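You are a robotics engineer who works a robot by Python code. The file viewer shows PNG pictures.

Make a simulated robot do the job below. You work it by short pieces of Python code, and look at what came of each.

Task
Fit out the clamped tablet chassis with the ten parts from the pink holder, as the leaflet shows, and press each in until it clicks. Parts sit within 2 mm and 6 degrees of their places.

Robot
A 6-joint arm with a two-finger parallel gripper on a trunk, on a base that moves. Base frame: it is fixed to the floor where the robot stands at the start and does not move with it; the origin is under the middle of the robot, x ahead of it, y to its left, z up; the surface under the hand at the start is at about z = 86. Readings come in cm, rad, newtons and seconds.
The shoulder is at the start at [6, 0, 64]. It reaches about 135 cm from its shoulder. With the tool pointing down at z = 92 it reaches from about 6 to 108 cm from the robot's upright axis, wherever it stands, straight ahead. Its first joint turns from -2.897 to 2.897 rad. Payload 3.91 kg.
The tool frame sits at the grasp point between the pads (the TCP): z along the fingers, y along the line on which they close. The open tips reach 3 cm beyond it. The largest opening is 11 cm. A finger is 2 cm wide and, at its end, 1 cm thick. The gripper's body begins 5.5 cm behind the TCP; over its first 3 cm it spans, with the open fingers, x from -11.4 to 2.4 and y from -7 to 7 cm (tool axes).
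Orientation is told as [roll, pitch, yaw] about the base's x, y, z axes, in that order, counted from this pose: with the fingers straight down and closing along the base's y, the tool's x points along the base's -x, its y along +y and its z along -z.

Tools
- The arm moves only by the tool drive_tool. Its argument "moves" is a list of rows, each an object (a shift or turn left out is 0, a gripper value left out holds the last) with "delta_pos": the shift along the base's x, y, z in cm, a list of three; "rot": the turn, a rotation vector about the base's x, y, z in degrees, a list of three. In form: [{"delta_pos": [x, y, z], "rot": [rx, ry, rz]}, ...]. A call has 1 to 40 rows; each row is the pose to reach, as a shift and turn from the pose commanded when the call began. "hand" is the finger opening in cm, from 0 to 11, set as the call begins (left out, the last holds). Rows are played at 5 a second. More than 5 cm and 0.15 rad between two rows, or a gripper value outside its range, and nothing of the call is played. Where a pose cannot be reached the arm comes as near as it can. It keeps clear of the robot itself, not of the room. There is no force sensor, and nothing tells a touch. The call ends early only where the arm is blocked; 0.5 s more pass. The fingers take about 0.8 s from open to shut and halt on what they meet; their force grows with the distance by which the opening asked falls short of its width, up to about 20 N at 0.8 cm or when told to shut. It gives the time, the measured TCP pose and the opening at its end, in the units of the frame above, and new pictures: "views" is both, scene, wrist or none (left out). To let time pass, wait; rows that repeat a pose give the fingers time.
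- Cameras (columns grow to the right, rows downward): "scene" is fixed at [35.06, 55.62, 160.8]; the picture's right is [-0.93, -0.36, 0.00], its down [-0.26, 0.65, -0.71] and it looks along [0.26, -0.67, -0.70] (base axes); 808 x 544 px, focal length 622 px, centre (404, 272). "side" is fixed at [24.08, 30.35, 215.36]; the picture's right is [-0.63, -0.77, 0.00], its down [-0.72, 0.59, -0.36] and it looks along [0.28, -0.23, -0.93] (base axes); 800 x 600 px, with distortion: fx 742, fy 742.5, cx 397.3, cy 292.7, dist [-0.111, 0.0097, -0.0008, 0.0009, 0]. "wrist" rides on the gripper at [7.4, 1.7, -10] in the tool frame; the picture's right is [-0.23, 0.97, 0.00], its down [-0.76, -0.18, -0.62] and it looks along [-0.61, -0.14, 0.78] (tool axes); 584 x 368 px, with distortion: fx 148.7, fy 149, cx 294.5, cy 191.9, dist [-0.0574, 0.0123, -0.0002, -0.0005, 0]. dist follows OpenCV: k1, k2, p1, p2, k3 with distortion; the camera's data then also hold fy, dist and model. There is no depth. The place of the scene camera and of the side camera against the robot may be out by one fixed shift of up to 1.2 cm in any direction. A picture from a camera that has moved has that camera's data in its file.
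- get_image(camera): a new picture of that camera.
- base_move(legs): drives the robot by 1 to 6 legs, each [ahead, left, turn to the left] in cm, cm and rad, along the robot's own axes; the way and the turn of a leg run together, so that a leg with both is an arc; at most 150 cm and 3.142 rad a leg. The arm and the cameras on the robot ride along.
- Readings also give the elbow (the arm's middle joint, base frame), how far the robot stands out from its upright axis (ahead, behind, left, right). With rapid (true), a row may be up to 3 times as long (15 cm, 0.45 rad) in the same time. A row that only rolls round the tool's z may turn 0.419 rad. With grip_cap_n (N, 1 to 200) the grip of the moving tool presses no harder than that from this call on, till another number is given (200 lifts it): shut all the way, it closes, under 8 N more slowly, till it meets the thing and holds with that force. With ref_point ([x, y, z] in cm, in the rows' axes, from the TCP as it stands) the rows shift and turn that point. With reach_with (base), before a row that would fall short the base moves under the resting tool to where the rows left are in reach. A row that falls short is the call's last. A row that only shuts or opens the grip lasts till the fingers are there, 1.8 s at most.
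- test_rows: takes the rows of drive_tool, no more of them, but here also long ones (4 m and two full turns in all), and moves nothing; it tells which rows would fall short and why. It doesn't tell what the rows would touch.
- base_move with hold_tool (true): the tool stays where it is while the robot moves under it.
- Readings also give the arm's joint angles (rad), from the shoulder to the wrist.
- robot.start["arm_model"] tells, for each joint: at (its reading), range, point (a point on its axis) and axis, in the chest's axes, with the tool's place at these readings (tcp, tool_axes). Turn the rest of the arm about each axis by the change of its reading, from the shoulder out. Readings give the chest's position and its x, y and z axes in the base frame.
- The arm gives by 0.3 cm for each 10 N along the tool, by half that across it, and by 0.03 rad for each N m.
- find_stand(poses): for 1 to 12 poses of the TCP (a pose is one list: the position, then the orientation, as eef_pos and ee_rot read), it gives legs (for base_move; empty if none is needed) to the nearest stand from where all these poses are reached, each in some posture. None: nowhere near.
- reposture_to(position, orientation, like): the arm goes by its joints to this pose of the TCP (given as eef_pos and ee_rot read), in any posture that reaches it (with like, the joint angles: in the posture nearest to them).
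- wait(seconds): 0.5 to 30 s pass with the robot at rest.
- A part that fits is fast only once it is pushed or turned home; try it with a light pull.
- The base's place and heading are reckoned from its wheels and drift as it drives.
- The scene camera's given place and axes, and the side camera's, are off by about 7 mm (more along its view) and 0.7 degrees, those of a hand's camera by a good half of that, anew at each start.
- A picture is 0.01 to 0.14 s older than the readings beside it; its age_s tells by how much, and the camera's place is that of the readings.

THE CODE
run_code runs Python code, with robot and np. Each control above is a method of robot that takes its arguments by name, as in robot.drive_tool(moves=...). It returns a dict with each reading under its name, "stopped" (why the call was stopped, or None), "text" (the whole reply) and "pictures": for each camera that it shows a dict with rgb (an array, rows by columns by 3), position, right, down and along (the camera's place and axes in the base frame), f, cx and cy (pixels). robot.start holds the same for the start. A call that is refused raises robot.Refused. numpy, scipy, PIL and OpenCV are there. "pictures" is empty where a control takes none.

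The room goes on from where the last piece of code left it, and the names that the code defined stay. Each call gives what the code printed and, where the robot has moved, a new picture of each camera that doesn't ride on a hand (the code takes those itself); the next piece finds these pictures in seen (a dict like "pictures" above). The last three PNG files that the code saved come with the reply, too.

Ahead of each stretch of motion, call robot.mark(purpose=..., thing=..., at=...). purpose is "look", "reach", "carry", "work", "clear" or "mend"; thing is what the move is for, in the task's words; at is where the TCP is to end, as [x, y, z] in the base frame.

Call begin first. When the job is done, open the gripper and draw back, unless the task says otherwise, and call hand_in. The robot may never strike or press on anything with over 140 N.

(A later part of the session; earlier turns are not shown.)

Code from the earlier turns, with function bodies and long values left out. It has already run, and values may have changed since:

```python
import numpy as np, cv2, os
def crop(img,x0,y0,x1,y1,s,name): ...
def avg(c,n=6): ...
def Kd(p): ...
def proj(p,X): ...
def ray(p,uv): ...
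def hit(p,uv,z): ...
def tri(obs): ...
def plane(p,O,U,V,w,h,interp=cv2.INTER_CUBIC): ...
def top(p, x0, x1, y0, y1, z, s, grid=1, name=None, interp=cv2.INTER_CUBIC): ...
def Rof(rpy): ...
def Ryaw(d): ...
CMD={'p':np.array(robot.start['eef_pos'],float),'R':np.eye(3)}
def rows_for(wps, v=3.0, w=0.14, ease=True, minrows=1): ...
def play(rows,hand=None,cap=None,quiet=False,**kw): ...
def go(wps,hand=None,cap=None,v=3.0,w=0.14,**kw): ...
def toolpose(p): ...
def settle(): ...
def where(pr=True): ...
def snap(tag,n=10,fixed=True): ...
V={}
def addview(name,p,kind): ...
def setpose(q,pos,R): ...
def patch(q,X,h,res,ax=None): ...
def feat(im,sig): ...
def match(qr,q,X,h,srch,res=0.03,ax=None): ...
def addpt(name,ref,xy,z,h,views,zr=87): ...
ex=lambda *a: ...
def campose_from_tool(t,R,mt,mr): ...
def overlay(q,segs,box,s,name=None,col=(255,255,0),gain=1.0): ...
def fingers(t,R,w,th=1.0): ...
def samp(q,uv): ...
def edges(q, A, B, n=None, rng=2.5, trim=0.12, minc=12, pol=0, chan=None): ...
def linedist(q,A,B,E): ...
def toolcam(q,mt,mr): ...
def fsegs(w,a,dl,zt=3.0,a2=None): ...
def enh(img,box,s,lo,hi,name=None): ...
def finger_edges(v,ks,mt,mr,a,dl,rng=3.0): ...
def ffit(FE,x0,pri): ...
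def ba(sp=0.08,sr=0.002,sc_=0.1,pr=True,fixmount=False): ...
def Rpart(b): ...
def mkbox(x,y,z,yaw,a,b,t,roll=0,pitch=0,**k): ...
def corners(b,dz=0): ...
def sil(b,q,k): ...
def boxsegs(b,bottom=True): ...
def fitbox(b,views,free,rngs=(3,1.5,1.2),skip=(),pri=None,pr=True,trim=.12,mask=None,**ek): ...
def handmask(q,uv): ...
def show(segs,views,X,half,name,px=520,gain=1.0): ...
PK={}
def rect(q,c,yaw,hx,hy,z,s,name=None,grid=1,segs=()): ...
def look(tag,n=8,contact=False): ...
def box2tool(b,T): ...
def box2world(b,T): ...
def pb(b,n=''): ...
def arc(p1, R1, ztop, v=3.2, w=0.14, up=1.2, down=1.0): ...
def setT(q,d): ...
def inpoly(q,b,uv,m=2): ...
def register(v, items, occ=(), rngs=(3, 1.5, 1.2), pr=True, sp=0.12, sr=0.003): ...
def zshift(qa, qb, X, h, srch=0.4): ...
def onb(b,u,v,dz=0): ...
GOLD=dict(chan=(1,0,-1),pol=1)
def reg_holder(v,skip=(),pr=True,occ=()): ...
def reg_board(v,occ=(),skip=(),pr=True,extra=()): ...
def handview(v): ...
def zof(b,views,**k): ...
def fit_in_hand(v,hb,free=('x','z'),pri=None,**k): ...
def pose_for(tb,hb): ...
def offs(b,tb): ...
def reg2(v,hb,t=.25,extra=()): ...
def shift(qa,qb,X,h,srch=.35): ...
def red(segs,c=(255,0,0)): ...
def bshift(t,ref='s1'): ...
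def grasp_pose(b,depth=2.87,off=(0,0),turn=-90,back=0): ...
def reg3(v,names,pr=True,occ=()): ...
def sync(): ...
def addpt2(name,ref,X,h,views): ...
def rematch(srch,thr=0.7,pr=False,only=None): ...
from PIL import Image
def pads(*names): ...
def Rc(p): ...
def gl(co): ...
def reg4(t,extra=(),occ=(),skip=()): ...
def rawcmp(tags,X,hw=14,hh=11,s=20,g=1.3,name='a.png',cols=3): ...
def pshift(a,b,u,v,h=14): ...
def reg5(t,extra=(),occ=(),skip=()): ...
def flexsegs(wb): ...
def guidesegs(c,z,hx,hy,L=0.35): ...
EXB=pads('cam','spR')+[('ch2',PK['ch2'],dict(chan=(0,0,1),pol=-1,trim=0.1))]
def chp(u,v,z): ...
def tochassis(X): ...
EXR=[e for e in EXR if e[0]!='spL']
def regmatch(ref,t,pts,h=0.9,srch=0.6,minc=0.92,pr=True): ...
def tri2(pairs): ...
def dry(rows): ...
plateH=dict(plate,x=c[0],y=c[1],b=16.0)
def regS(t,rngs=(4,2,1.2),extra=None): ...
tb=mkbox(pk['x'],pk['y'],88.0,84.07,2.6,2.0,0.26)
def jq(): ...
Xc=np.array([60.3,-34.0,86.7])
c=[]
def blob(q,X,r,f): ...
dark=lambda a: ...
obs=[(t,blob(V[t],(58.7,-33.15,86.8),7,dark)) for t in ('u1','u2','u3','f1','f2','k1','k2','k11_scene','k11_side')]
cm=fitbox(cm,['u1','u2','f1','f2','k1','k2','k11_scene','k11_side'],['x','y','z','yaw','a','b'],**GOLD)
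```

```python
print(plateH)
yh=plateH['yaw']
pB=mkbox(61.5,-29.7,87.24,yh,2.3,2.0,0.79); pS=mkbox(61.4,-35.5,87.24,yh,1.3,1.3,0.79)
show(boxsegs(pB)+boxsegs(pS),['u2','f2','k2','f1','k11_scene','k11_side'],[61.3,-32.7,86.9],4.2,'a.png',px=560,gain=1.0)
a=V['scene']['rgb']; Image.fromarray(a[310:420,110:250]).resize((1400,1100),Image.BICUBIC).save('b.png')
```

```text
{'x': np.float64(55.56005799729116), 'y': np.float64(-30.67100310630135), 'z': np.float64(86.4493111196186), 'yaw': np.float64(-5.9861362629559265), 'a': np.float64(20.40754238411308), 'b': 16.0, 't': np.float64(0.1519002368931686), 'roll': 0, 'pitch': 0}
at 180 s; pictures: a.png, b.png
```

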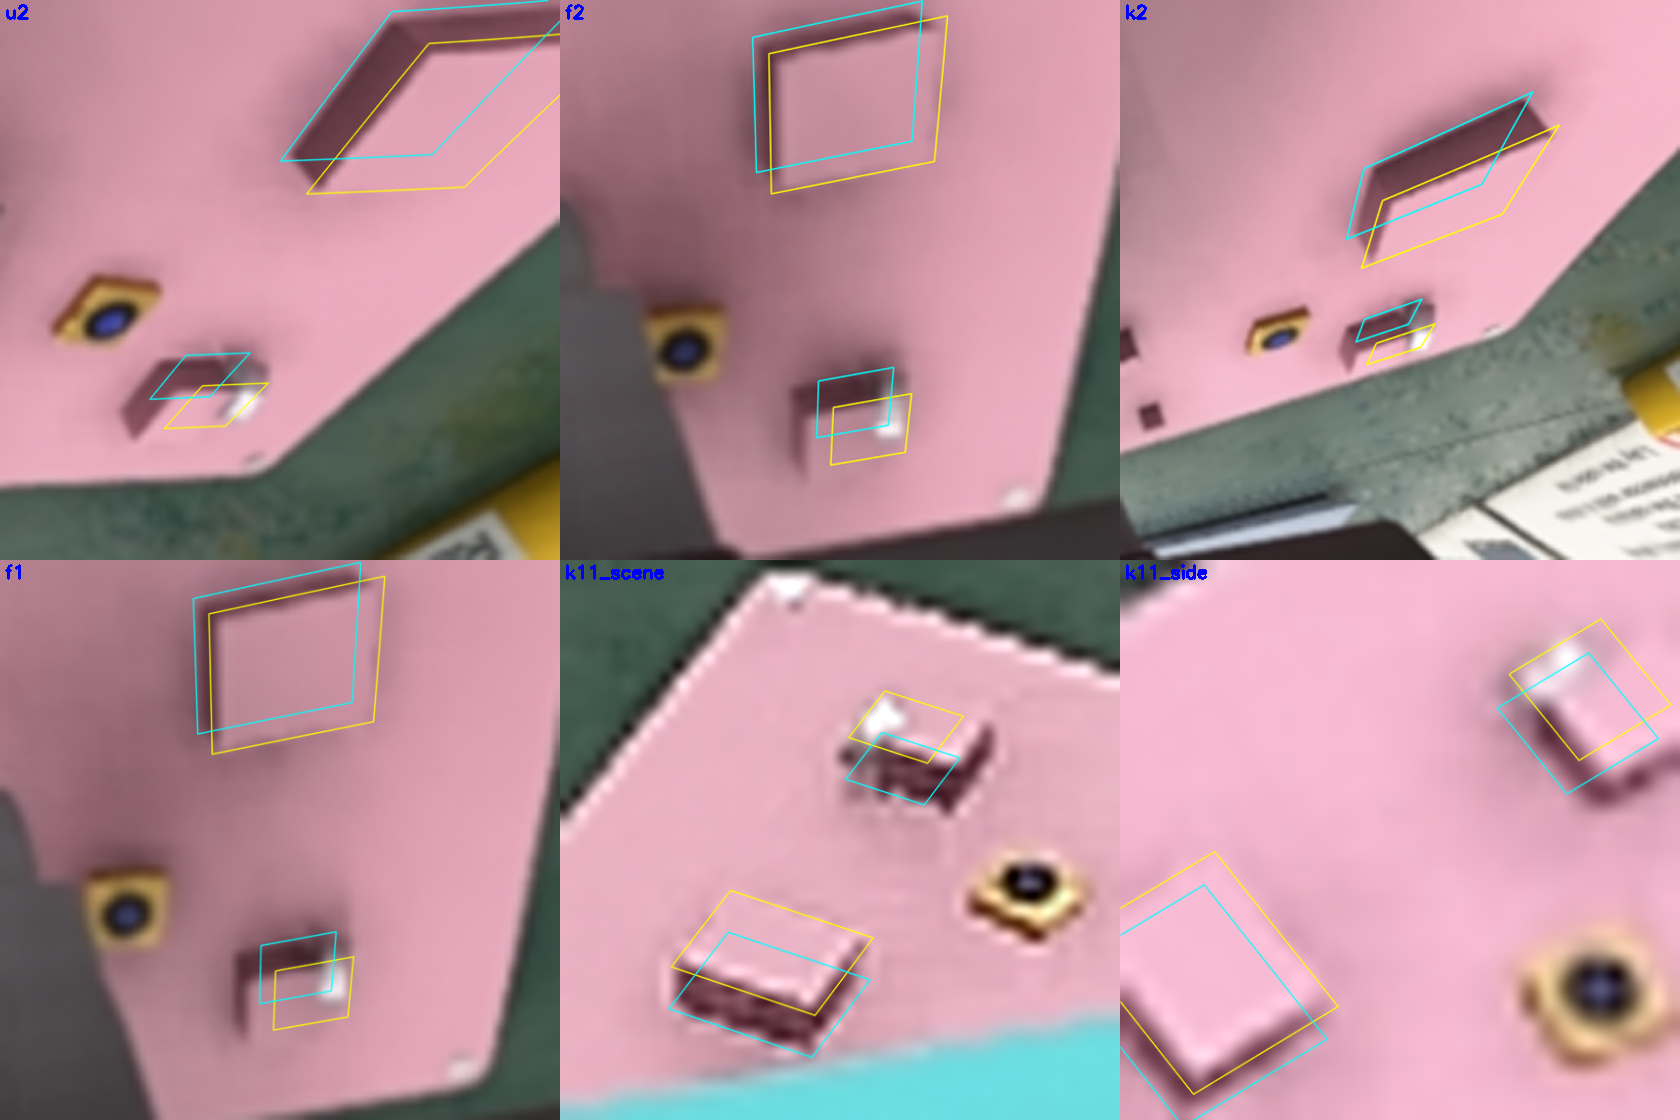

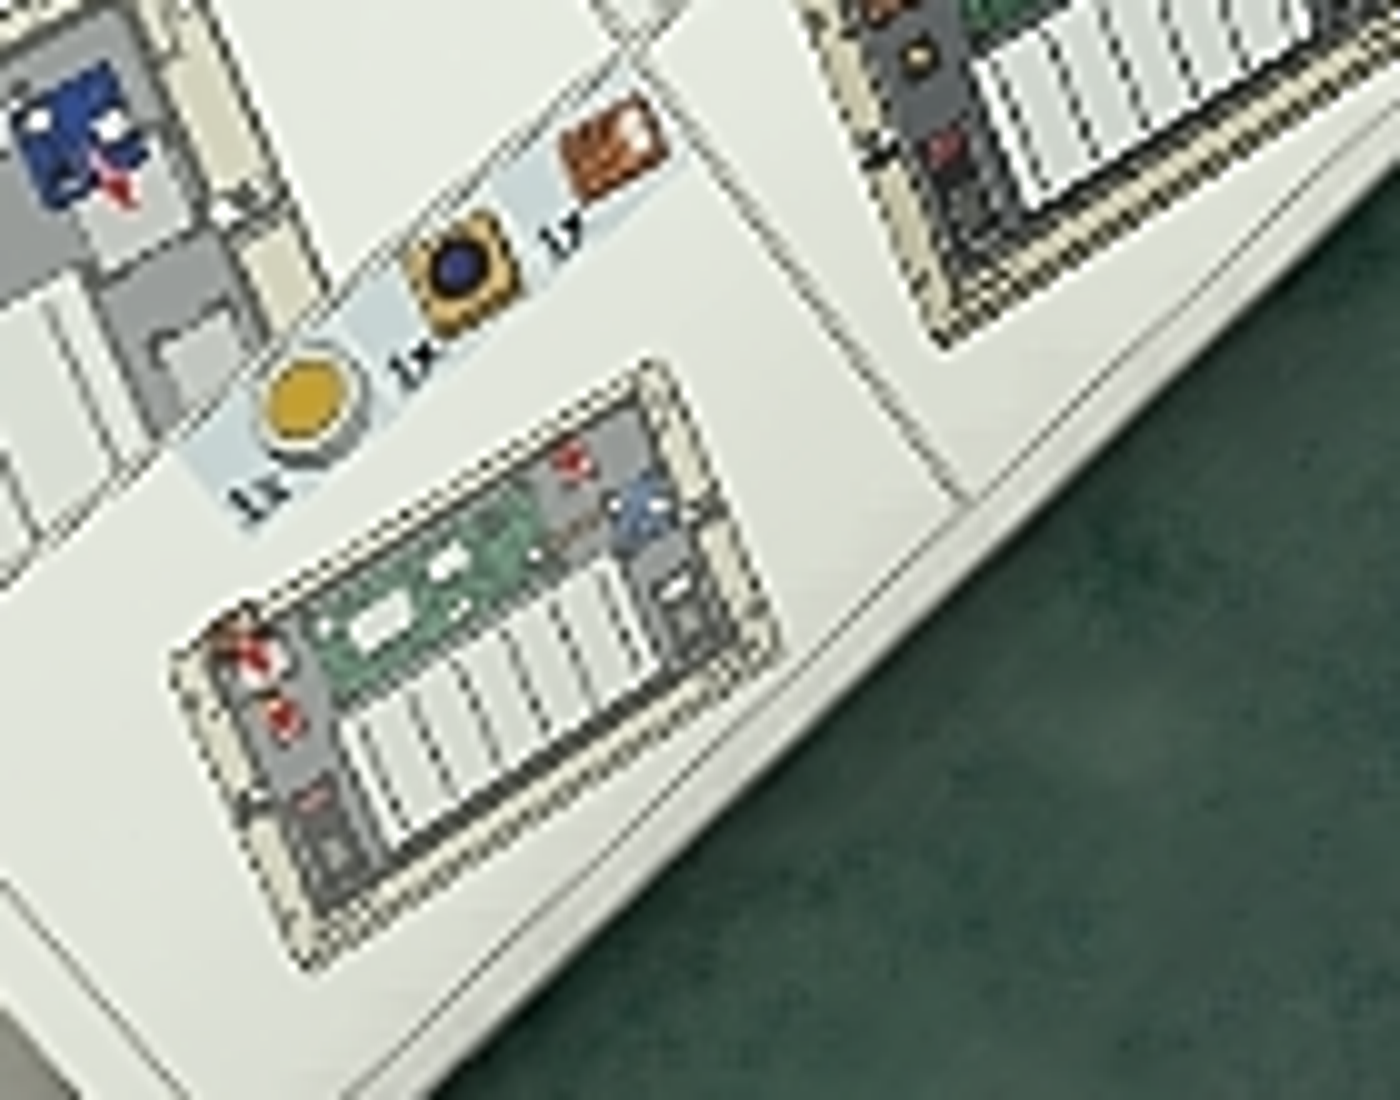

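```python
pS=mkbox(61.25,-35.7,87.24,yh,1.8,1.8,0.79)
show(boxsegs(pS),['u2','f2','k2','f1','k11_scene','k11_side'],[61.6,-35.2,87.0],1.7,'a.png',px=560,gain=1.0)
show([],['u2','f2','k2','f1','k11_scene','k11_side'],[61.6,-35.2,87.0],1.7,'b.png',px=560,gain=1.0)
```

```text
at 180 s; pictures: a.png, b.png
```

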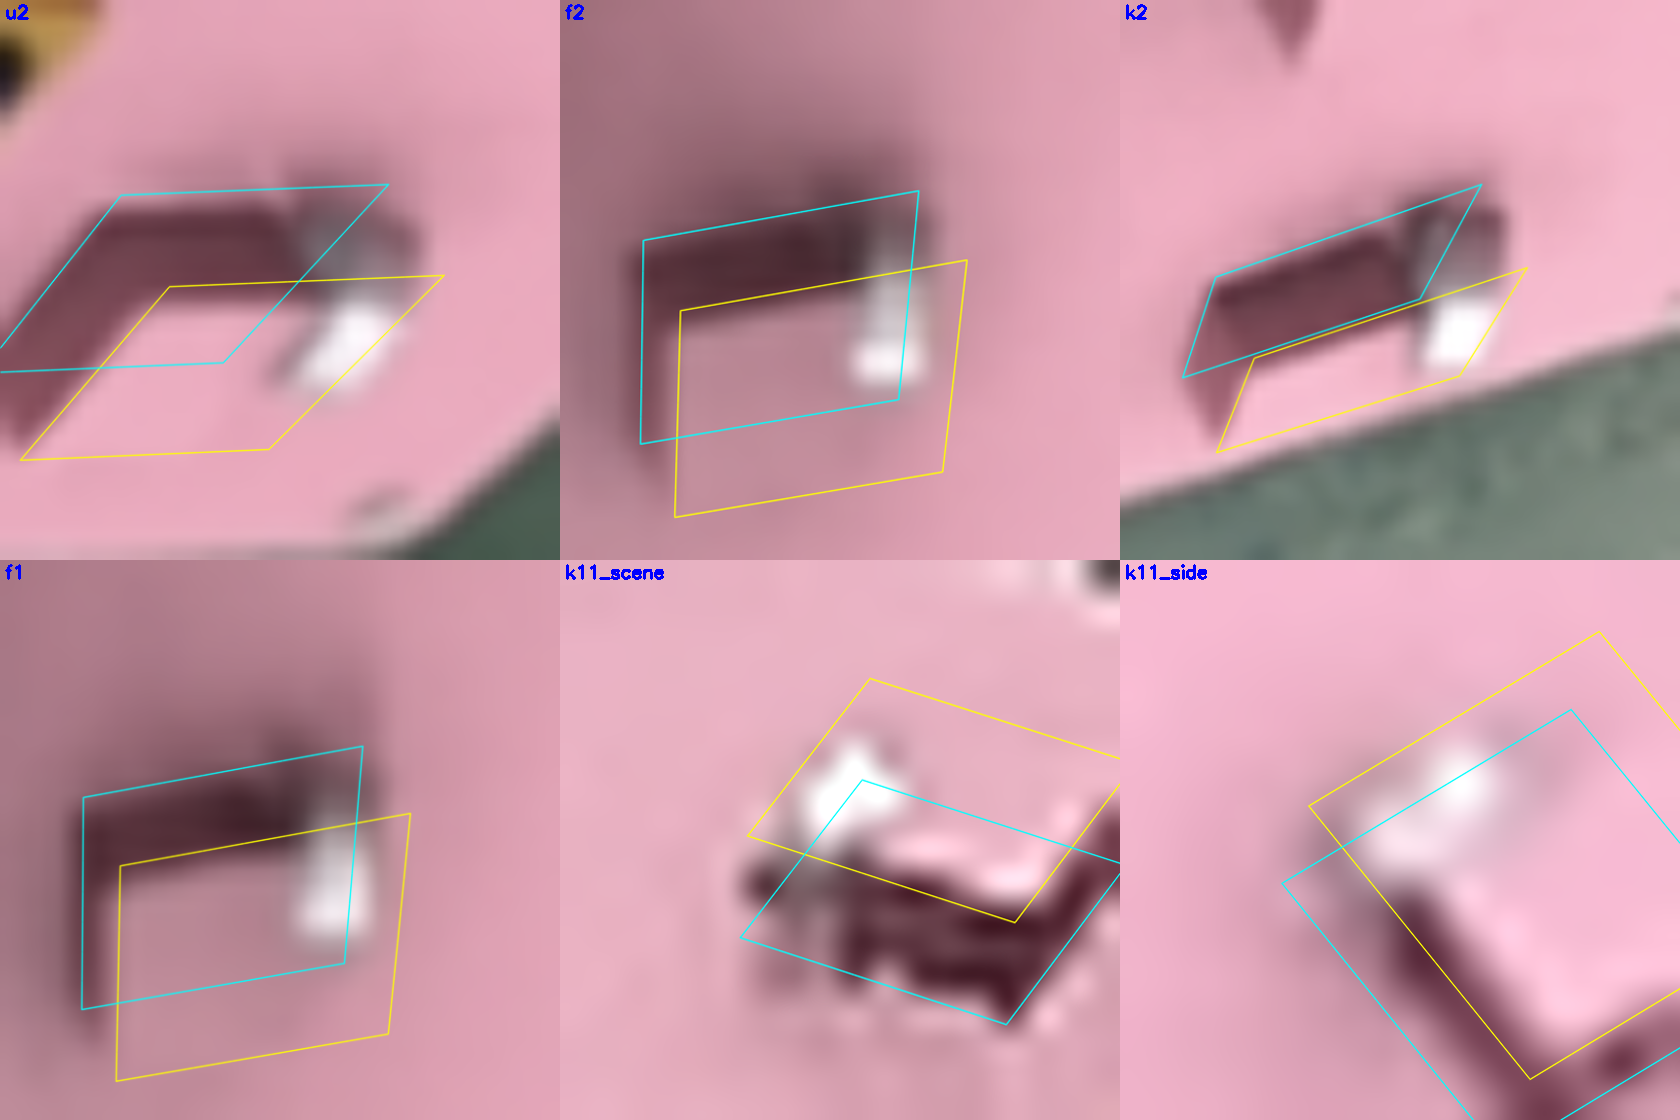

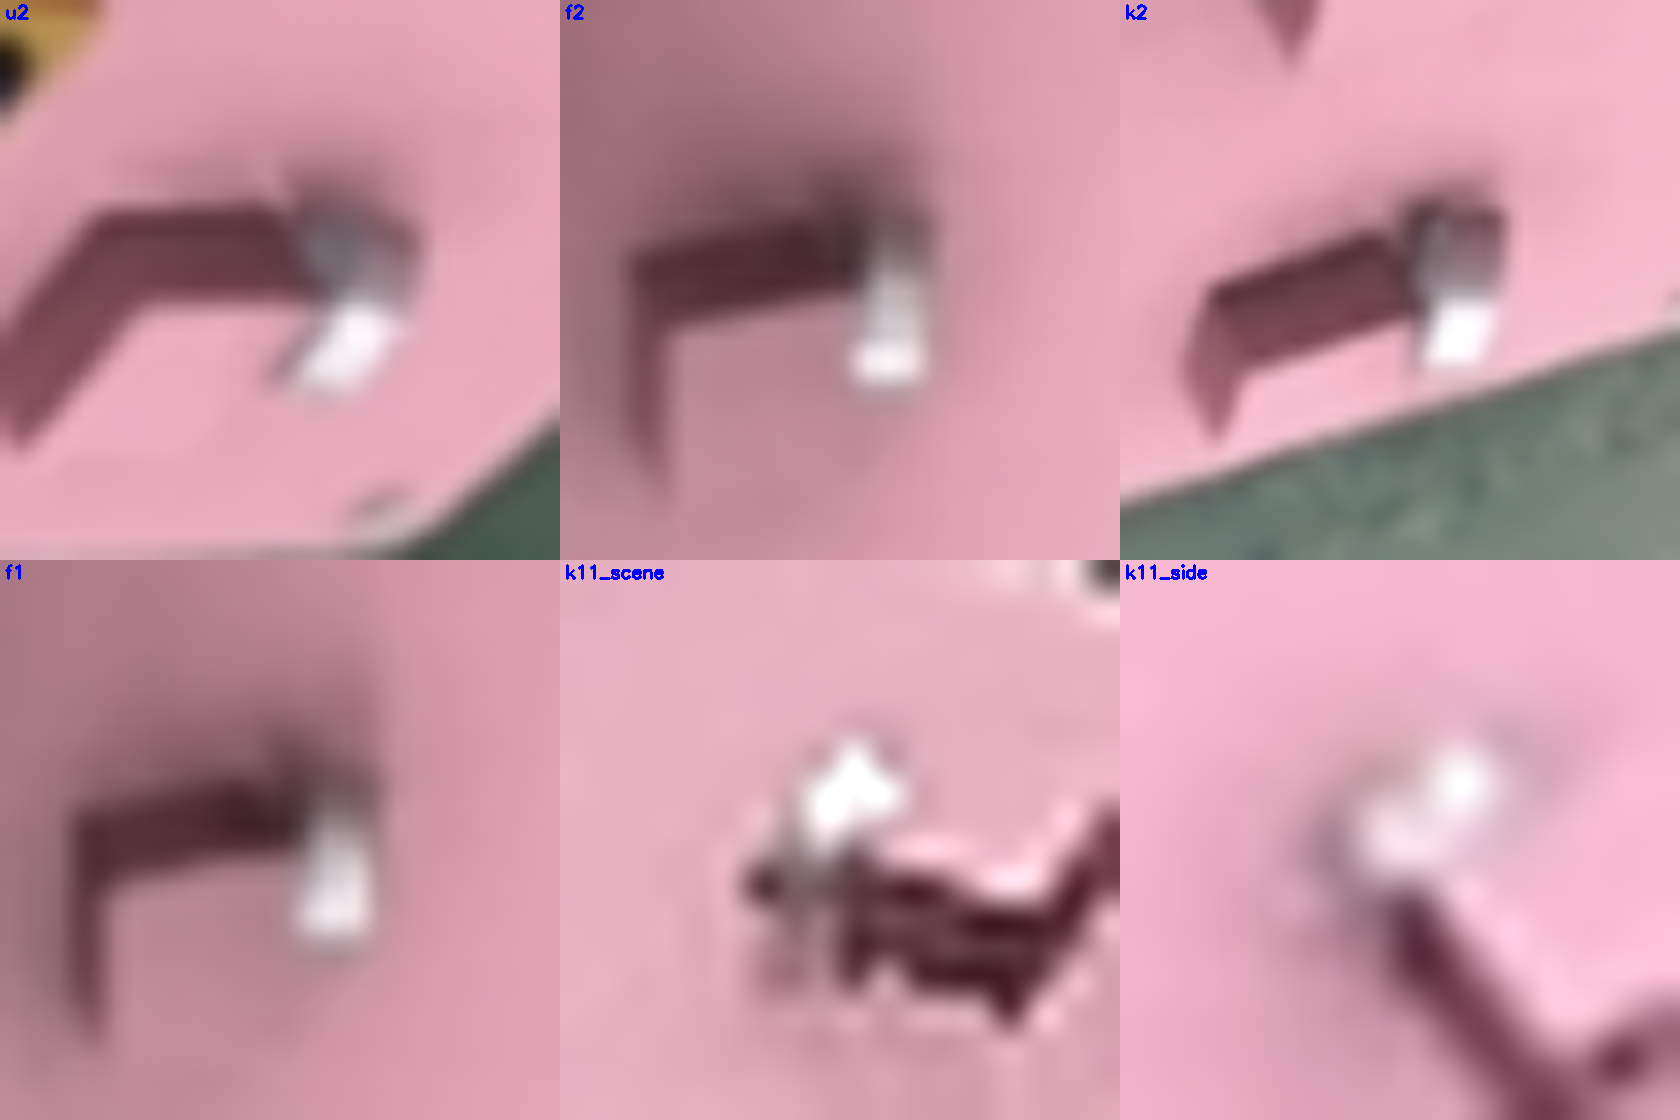

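```python
cm=mkbox(58.65,-33.17,86.78,-15.6,1.3,1.3,0.33)
Rg=Ryaw(-15.6); pg=np.array([cm['x'],cm['y'],cm['z']+2.86])
rows=arc(pg+[0,0,0.9],Rg,93.2,v=4.2); print(len(rows)); dry(rows)
robot.mark(purpose='reach',thing='camera module',at=[float(x) for x in pg])
play(rows,hand=2.2)
look('c1')
print(shift(V['k9_scene'],V['c1_scene'],onb(dict(tb,z=87.7),-0.4,0.3,0),0.55))
Image.fromarray(V['c1']['rgb']).resize((1168,736),Image.BICUBIC).save('a.png')
rawcmp(['k9_scene','k11_scene','c1_scene'],[tb['x'],tb['y'],87.7],hw=14,hh=14,s=19,name='b.png')
```

```text
17
every row is in reach
t 184.2 pos [58.52, -33.07, 90.79] err [-0.13  0.1   0.25] rerr [0.001 0.001 0.   ] w 2.19 stop None
settled [ 58.57  -33.142  90.832] err [-0.08   0.028  0.292] rerr [-0.0003 -0.0011 -0.001 ]
 0.050  0.067 (0.84)
at 184 s; pictures: scene, side, a.png, b.png
```

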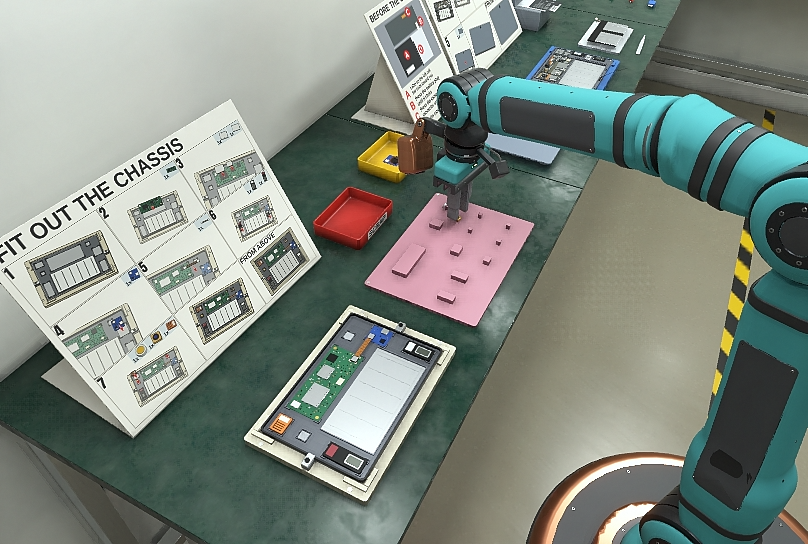

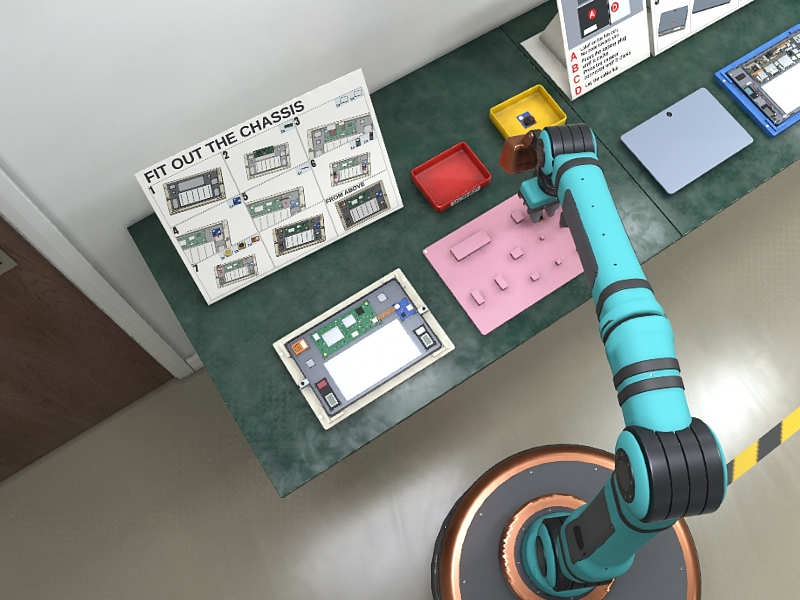

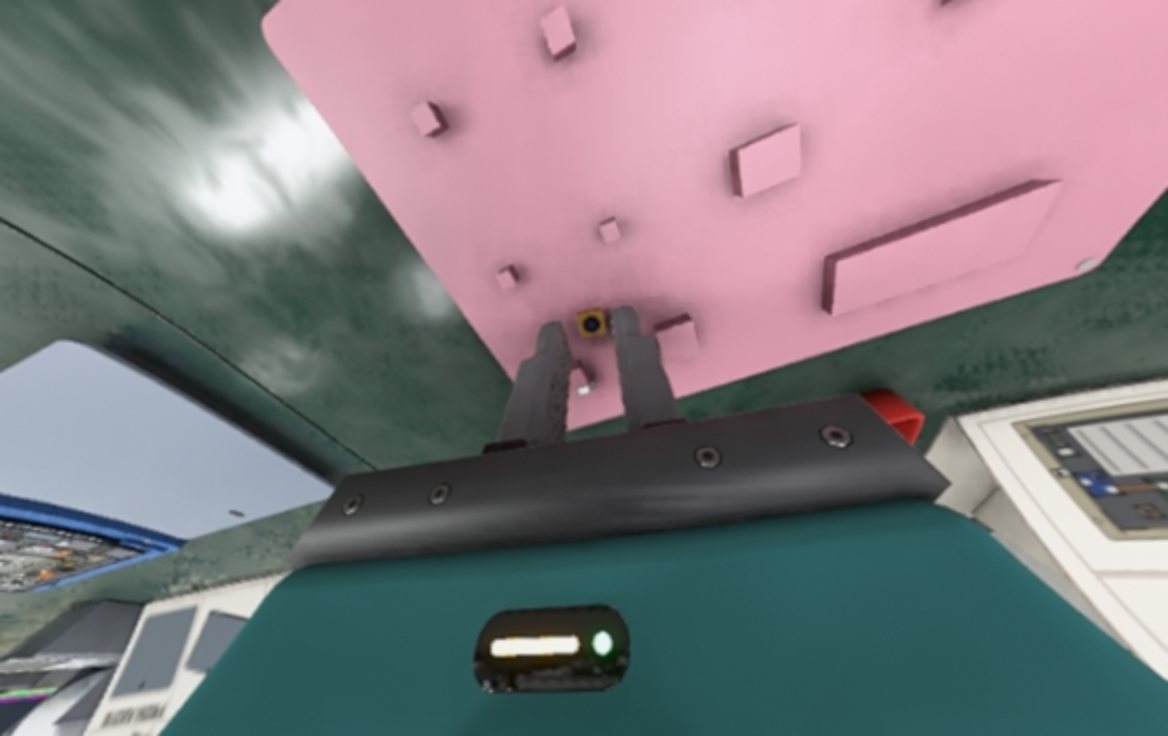

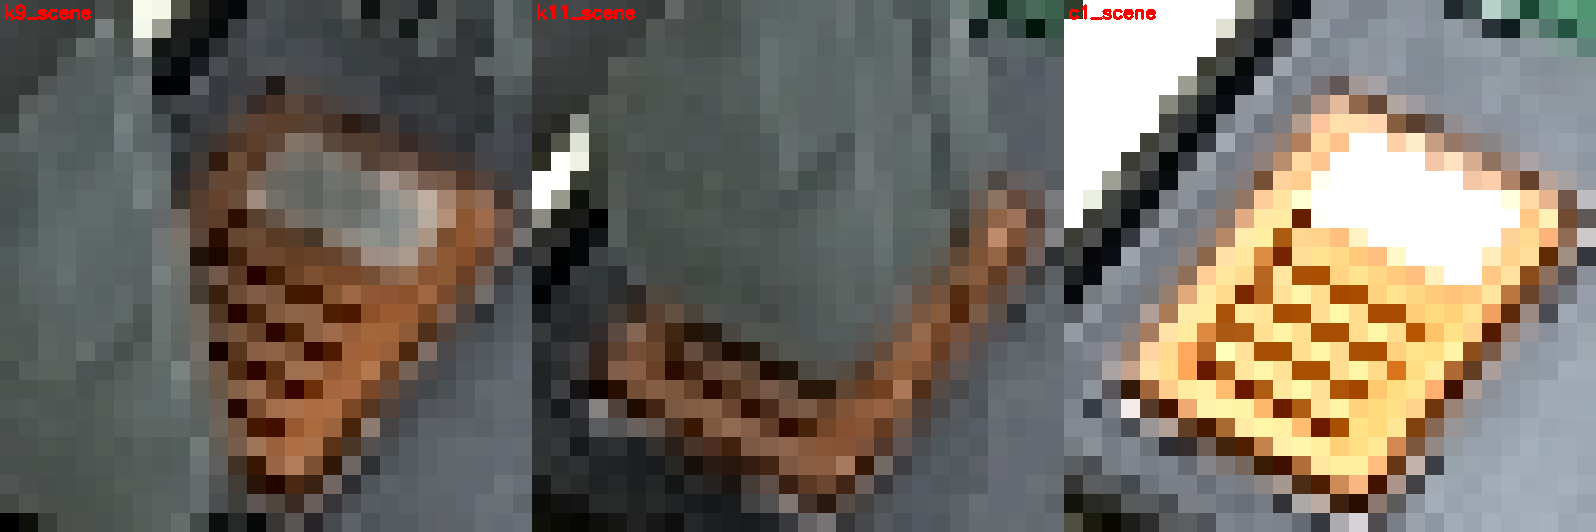

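```python
T=regS('c1',extra=[('cm',cm,GOLD)])
c1=fitbox(cm,['c1'],['x','y','yaw','a','b'],**GOLD)
print(box2tool(c1,T))
print(hit(V['c1'],blob(V['c1'],(58.65,-33.17,86.78),5,lambda a:70-a[...,0]),86.8))
show(boxsegs(c1)+fingers(*T,2.3),['c1'],[59.3,-33.4,86.9],4.0,'a.png',px=1000,gain=1.3)
```

```text
c1 T [ 58.546 -33.196  90.8  ] d [-0.024 -0.054 -0.032] [-0.0008  0.0021  0.0013] vs cmd [-0.104 -0.026  0.26 ] [-0.0011  0.001   0.0003] sd [0.031 0.024 0.043]
    plate2:22/-0.08 plate3:27/0.12 cm0:5/0.23 cm1:6/0.05 cm2:5/0.34
x=58.637±0.011 y=-33.173±0.010 yaw=-14.550±1.262 a=1.289±0.022 b=1.360±0.019
    c10:7/0.03 c11:7/0.02 c12:6/-0.00 c13:3/0.00
{'x': np.float64(0.08353973889359195), 'y': np.float64(0.051899689939054694), 'z': np.float64(-4.019945606153951), 'yaw': np.float64(1.030235450620107), 'a': np.float64(1.2886874712449936), 'b': np.float64(1.36019443517372), 't': 0.33, 'roll': np.float64(0.07267383889922707), 'pitch': np.float64(-0.039537930458357816)}
[[ 58.63710185 -33.17000007  86.8       ]]
at 184 s; pictures: a.png
```

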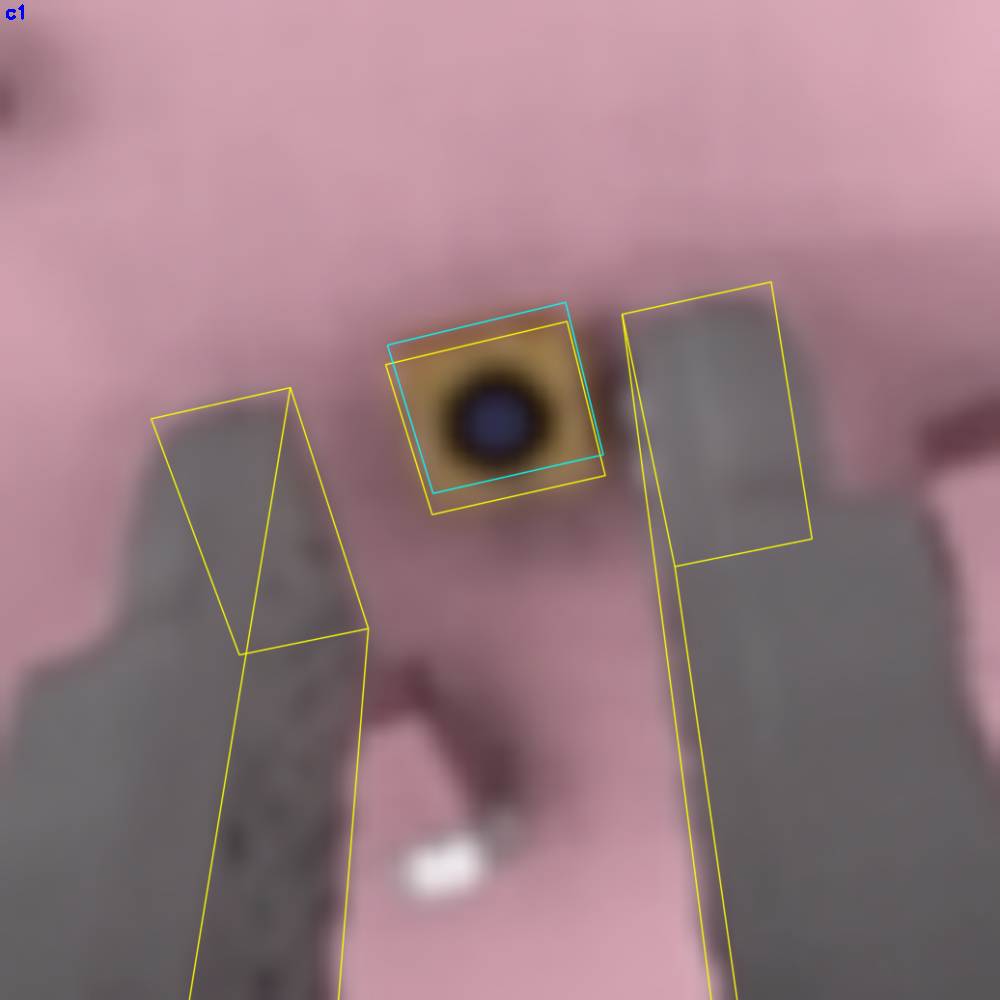

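```python
go([(CMD['p']+[0.09,0.03,-1.14],CMD['R'])],v=0.6)
look('c2'); T=regS('c2',extra=[('cm',cm,GOLD)])
c2=fitbox(cm,['c2'],['x','y','yaw'],**GOLD)
print(box2tool(c2,T))
show(boxsegs(c2)+fingers(*T,2.3),['c2'],[59.3,-33.4,86.9],4.0,'a.png',px=900,gain=1.3)
```

```text
t 185.2 pos [58.76, -32.95, 89.61] err [0.02 0.19 0.21] rerr [0.001 0.001 0.   ] w 2.19 stop None
settled [ 58.733 -33.066  89.418] err [-0.007  0.074  0.018] rerr [-0.0021 -0.0026  0.0012]
c2 T [ 58.675 -33.124  89.521] d [-0.058 -0.058  0.103] [-0.0009  0.0014  0.0015] vs cmd [-0.065  0.016  0.121] [-0.0029 -0.0012  0.0027] sd [0.028 0.022 0.036]
    plate2:22/-0.11 plate3:17/0.04 cm0:6/0.22 cm1:6/-0.00 cm2:6/0.53
x=58.645±0.010 y=-33.167±0.012 yaw=-16.250±1.218
    c20:7/0.16 c21:7/-0.07 c22:7/0.56 c23:3/-0.10
{'x': np.float64(-0.022536128260589587), 'y': np.float64(-0.0428632719006489), 'z': np.float64(-2.7414665906676436), 'yaw': np.float64(-0.8041529987619805), 'a': 1.3, 'b': 1.3, 't': 0.33, 'roll': np.float64(0.142632547110956), 'pitch': np.float64(0.11337421509233941)}
at 185 s; pictures: scene, side, a.png
```

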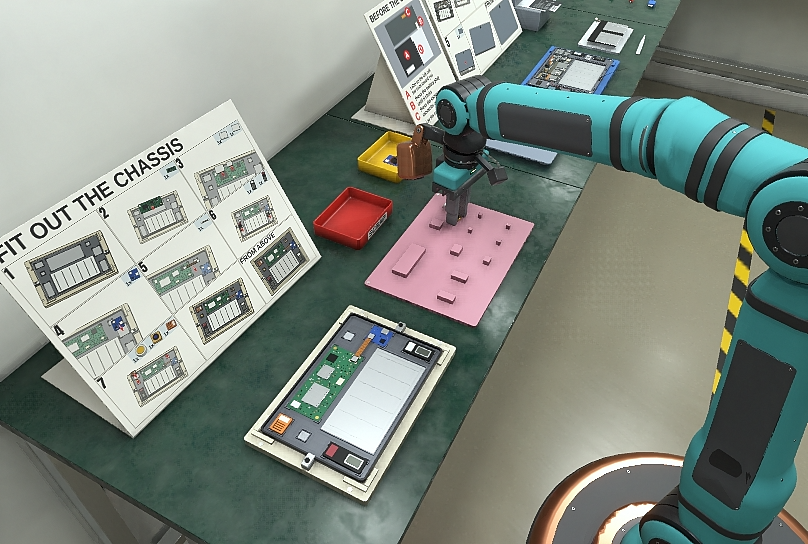

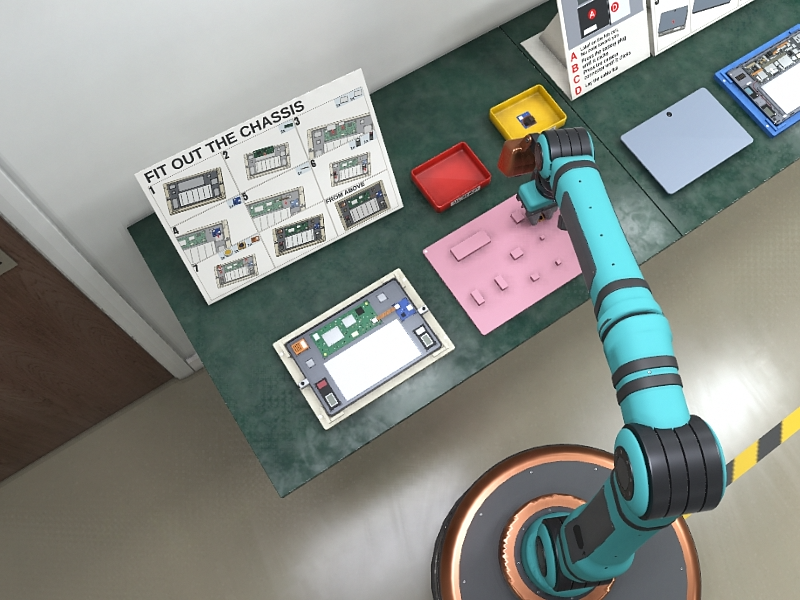

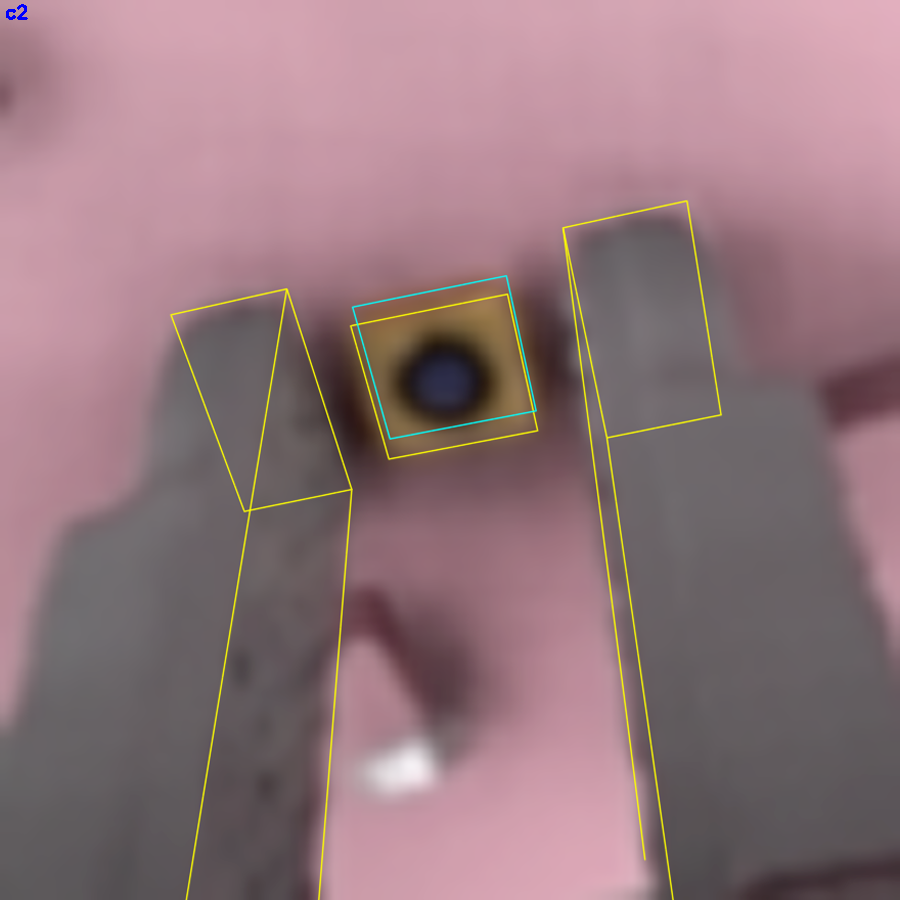

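```python
go([(CMD['p']+[-0.02,-0.03,0.15],CMD['R'])],v=0.6)
look('c3'); T=regS('c3',extra=[('cm',cm,GOLD)])
c3=fitbox(cm,['c3'],['x','y','yaw'],**GOLD)
print(box2tool(c3,T))
ptsC=[(49.7,-33.8,86.9),(55.2,-30.5,86.9),(54.7,-35.4,86.9),(58.65,-33.17,86.75),(50.2,-29.0,86.9),(55.85,-24.0,86.9),(61.2,-24,86.9),(45,-37.5,86.45),(61.5,-28.6,86.9)]
regmatch('c2','c3',ptsC)
```

```text
t 185.7 pos [58.68, -33.02, 89.7] err [-0.04  0.15  0.15] rerr [0.001 0.001 0.   ] w 2.19 stop None
settled [ 58.648 -33.099  89.666] err [-0.072  0.071  0.116] rerr [-0.0022 -0.0008 -0.0007]
c3 T [ 58.627 -33.135  89.678] d [-0.021 -0.036  0.012] [-0.0007  0.0012  0.0013] vs cmd [-0.093  0.035  0.128] [-0.0029  0.0004  0.0006] sd [0.027 0.023 0.036]
    plate2:21/-0.06 plate3:17/0.01 cm0:6/0.23 cm1:6/-0.04 cm2:6/0.48
x=58.653±0.009 y=-33.169±0.012 yaw=-15.509±1.124
    c30:7/0.17 c31:7/0.01 c32:7/0.42 c33:3/0.02
{'x': np.float64(0.0334626378084363), 'y': np.float64(-0.017665860733293123), 'z': np.float64(-2.897716846961358), 'yaw': np.float64(0.05399092192732992), 'a': 1.3, 'b': 1.3, 't': 0.33, 'roll': np.float64(0.16618767249744026), 'pitch': np.float64(0.02195582172598934)}
c3 T [ 58.632 -33.153  89.652] d [-0.0163 -0.0535 -0.0142  0.0033  0.0007  0.0047] n 8 res px [ 0.07 -0.05 -0.09  0.04 -0.01  0.13  0.06 -0.02 -0.48  1.18  0.09 -0.05
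 -1.14  0.33 -0.04 -0.16]
at 186 s; pictures: scene, side
```

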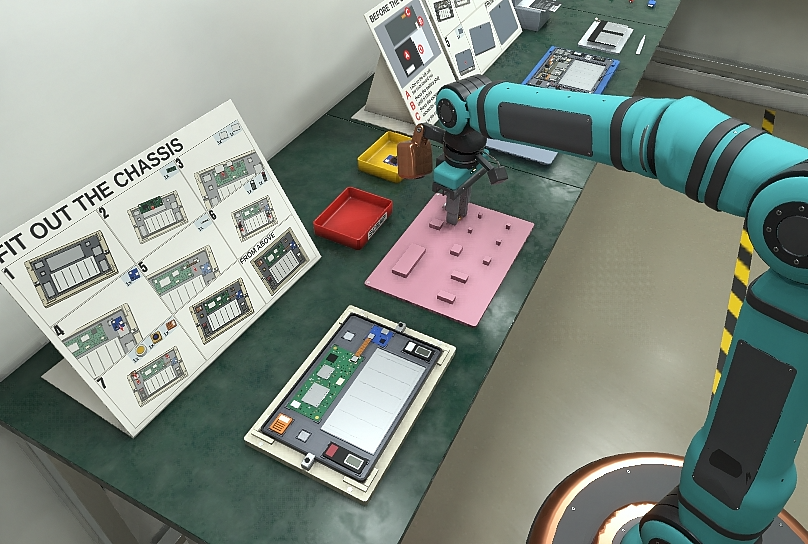

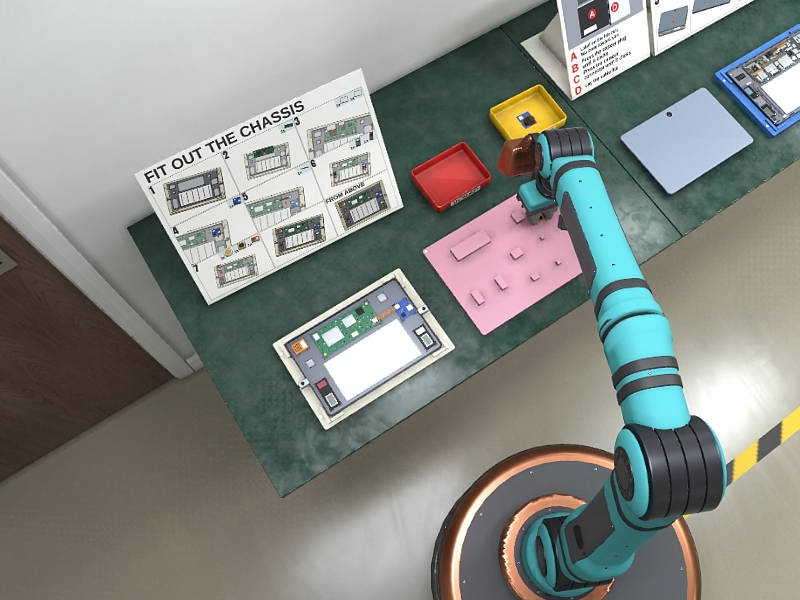

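```python
play([(CMD['p'],CMD['R'])],hand=0,cap=7)
look('c4'); T=regS('c4',extra=[])
T=regmatch('c3','c4',[p for p in ptsC if p[0]!=58.65])
c4=fitbox(cm,['c4'],['x','y','yaw'],**GOLD)
print(box2tool(c4,T))
print(hit(V['c4'],blob(V['c4'],(58.65,-33.17,86.78),4,lambda a:60-a[...,0]),86.8))
show(boxsegs(c4),['c3','c4'],[58.65,-33.17,86.9],2.0,'a.png',px=800,gain=1.5)
```

```text
t 186.8 pos [58.69, -33.06, 89.73] err [-0.03  0.11  0.18] rerr [ 0.006  0.003 -0.001] w 1.3 stop None
settled [ 58.61  -33.21   89.667] err [-0.11  -0.04   0.117] rerr [ 0.0029  0.0023 -0.0025]
c4 T [ 58.616 -33.225  89.685] d [ 0.006 -0.015  0.018] [0.0001 0.0008 0.0012] vs cmd [-0.104 -0.055  0.135] [ 0.003   0.0031 -0.0014] sd [0.08  0.065 0.078]
    plate2:23/0.04 plate3:20/0.01
c4 T [ 58.631 -33.181  89.715] d [ 0.0212  0.0294  0.0476  0.0001 -0.0026  0.0071] n 8 res px [ 0.   -0.14 -0.01 -0.02 -0.03 -0.06  0.03  0.1   0.    0.01  0.28 -0.08
 -0.03  0.04 -0.04  0.09]
x=58.749±0.184 y=-33.184±0.984 yaw=-7.240±5.613
    c41:3/0.04
{'x': np.float64(0.11612809521734392), 'y': np.float64(0.01870633977003519), 'z': np.float64(-2.934642451190786), 'yaw': np.float64(8.09606977760319), 'a': 1.3, 'b': 1.3, 't': 0.33, 'roll': np.float64(-0.17282849039104578), 'pitch': np.float64(-0.0060008082191820205)}
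[[ 58.66362211 -33.21277522  86.8       ]]
at 187 s; pictures: scene, side, a.png
```

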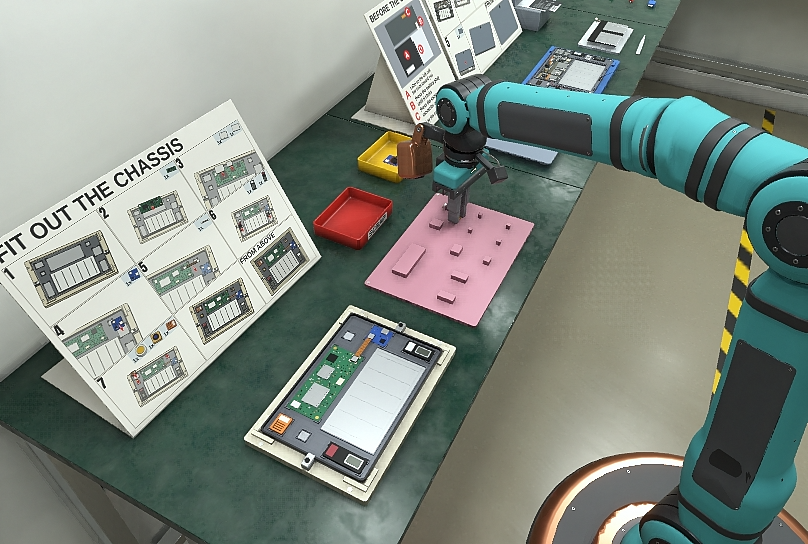

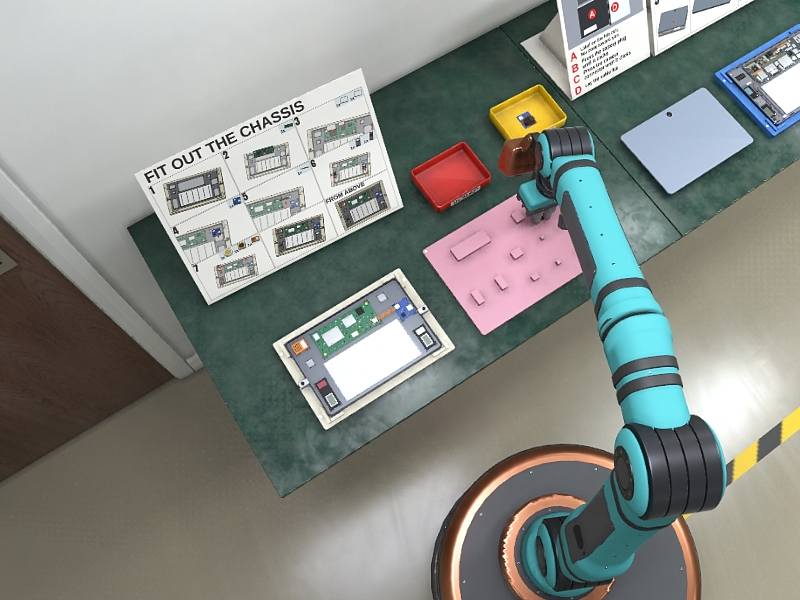

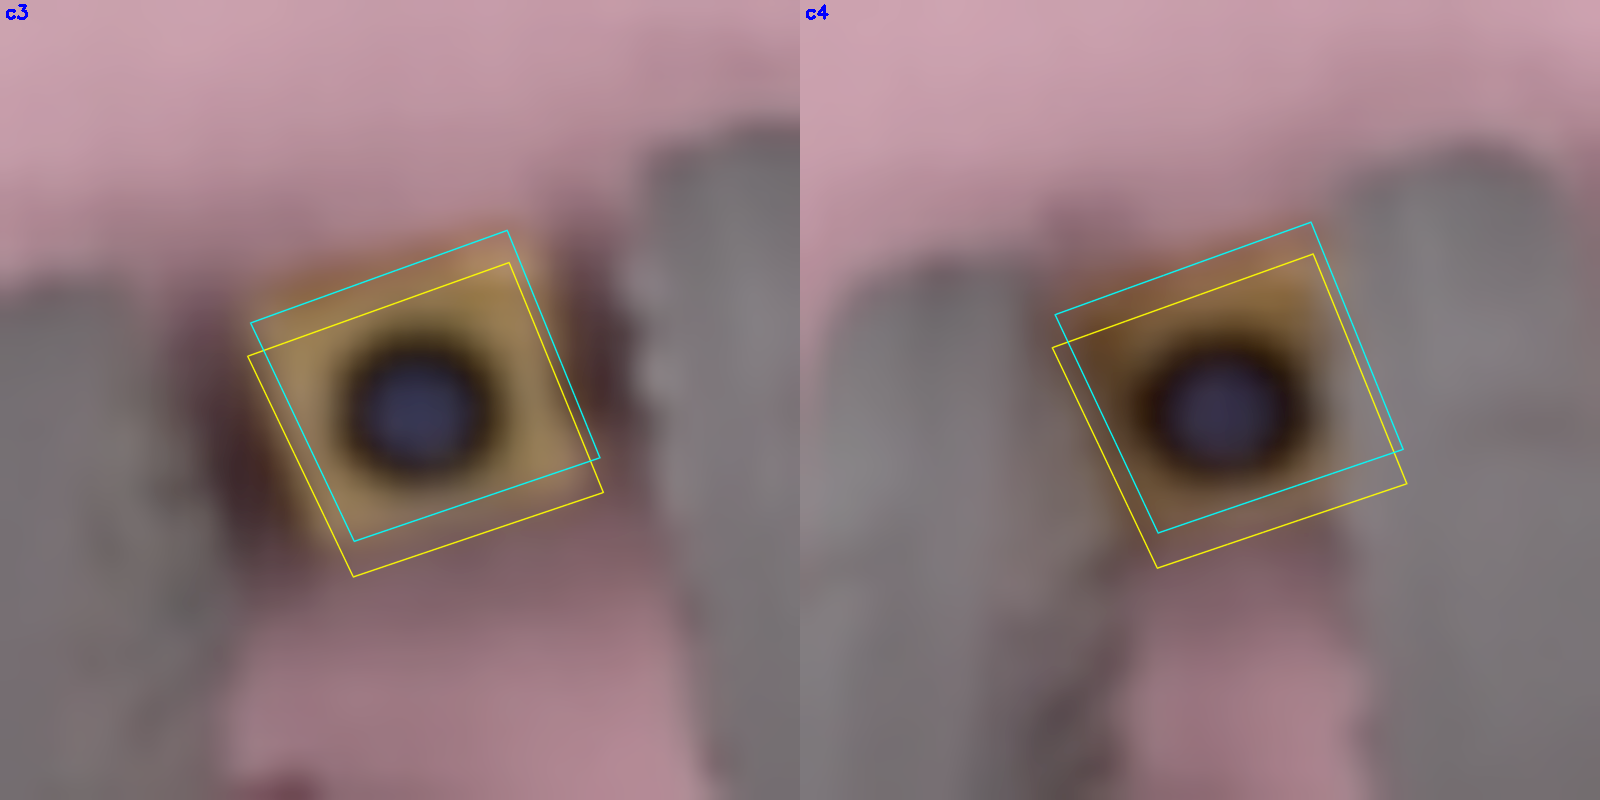

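```python
HC=mkbox(0.04,0.0,-2.91,0.0,1.3,1.3,0.33)
tc=mkbox(PK['cam']['x'],PK['cam']['y'],87.88,-5.93,1.3,1.3,0.33)
pt,Rt_=pose_for(tc,HC); print(pt)
rows=arc(pt+[0.05,0.0,0.75],Rt_,93.0,v=3.6); print(len(rows)); dry(rows)
robot.mark(purpose='carry',thing='camera module',at=[float(x) for x in pt])
play(rows)
look('c5')
Image.fromarray(V['c5']['rgb']).resize((1168,736),Image.BICUBIC).save('a.png')
print(EXB, EXR)
```

```text
[64.83605767  1.2949805  90.79      ]
15
every row is in reach
t 190.9 pos [64.81, 1.29, 91.83] err [-0.08 -0.    0.29] rerr [-0.001 -0.005  0.   ] w 1.29 stop None
settled [64.889  1.247 91.593] err [ 0.003 -0.048  0.053] rerr [-0.0005 -0.0027  0.0028]
[('cam', {'x': np.float64(64.8758436271745), 'y': np.float64(1.2908479653887865), 'z': 87.4, 'yaw': np.float64(-5.928725074512051), 'a': np.float64(1.3401634769963255), 'b': np.float64(1.3206804460984478), 't': 0, 'roll': 0, 'pitch': 0}, {'pol': 1, 'minc': 10}), ('spR', {'x': np.float64(53.8829232310885), 'y': np.float64(0.11236379575754248), 'z': 87.4, 'yaw': np.float64(-5.928725074512051), 'a': np.float64(4.441355751808129), 'b': np.float64(2.2594547273200054), 't': 0, 'roll': 0, 'pitch': 0}, {'pol': 1, 'minc': 10}), ('ch2', {'x': 59.67, 'y': 0.39, 'z': 87.62, 'yaw': -5.93, 'a': np.float64(0.7916840389041474), 'b': np.float64(0.7976550923082691), 't': 0, 'roll': 0, 'pitch': 0}, {'chan': (0, 0, 1), 'pol': -1, 'trim': 0.1})] [('cam', {'x': np.float64(64.8758436271745), 'y': np.float64(1.2908479653887865), 'z': 87.4, 'yaw': np.float64(-5.928725074512051), 'a': np.float64(1.3401634769963255), 'b': np.float64(1.3206804460984478), 't': 0, 'roll': 0, 'pitch': 0}, {'pol': 1, 'minc': 10}), ('spR', {'x': np.float64(53.8829232310885), 'y': np.float64(0.11236379575754248), 'z': 87.4, 'yaw': np.float64(-5.928725074512051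), 'a': np.float64(4.441355751808129), 'b': np.float64(2.2594547273200054), 't': 0, 'roll': 0, 'pitch': 0}, {'pol': 1, 'minc': 10}), ('bay', {'x': np.float64(56.725247681655794), 'y': np.float64(9.94902054781691), 'z': 87.4, 'yaw': np.float64(-5.928725074512051), 'a': np.float64(8.09530997021317), 'b': np.float64(15.645422932584136), 't': 0, 'roll': 0, 'pitch': 0}, {'pol': 1, 'minc': 10}), ('ch2', {'x': 59.67, 'y': 0.39, 'z': 87.62, 'yaw': -5.93, 'a': np.float64(0.7916840389041474), 'b': np.float64(0.7976550923082691), 't': 0, 'roll': 0, 'pitch': 0}, {'chan': (0, 0, 1), 'pol': -1, 'trim': 0.1})]
at 191 s; pictures: scene, side, a.png
```

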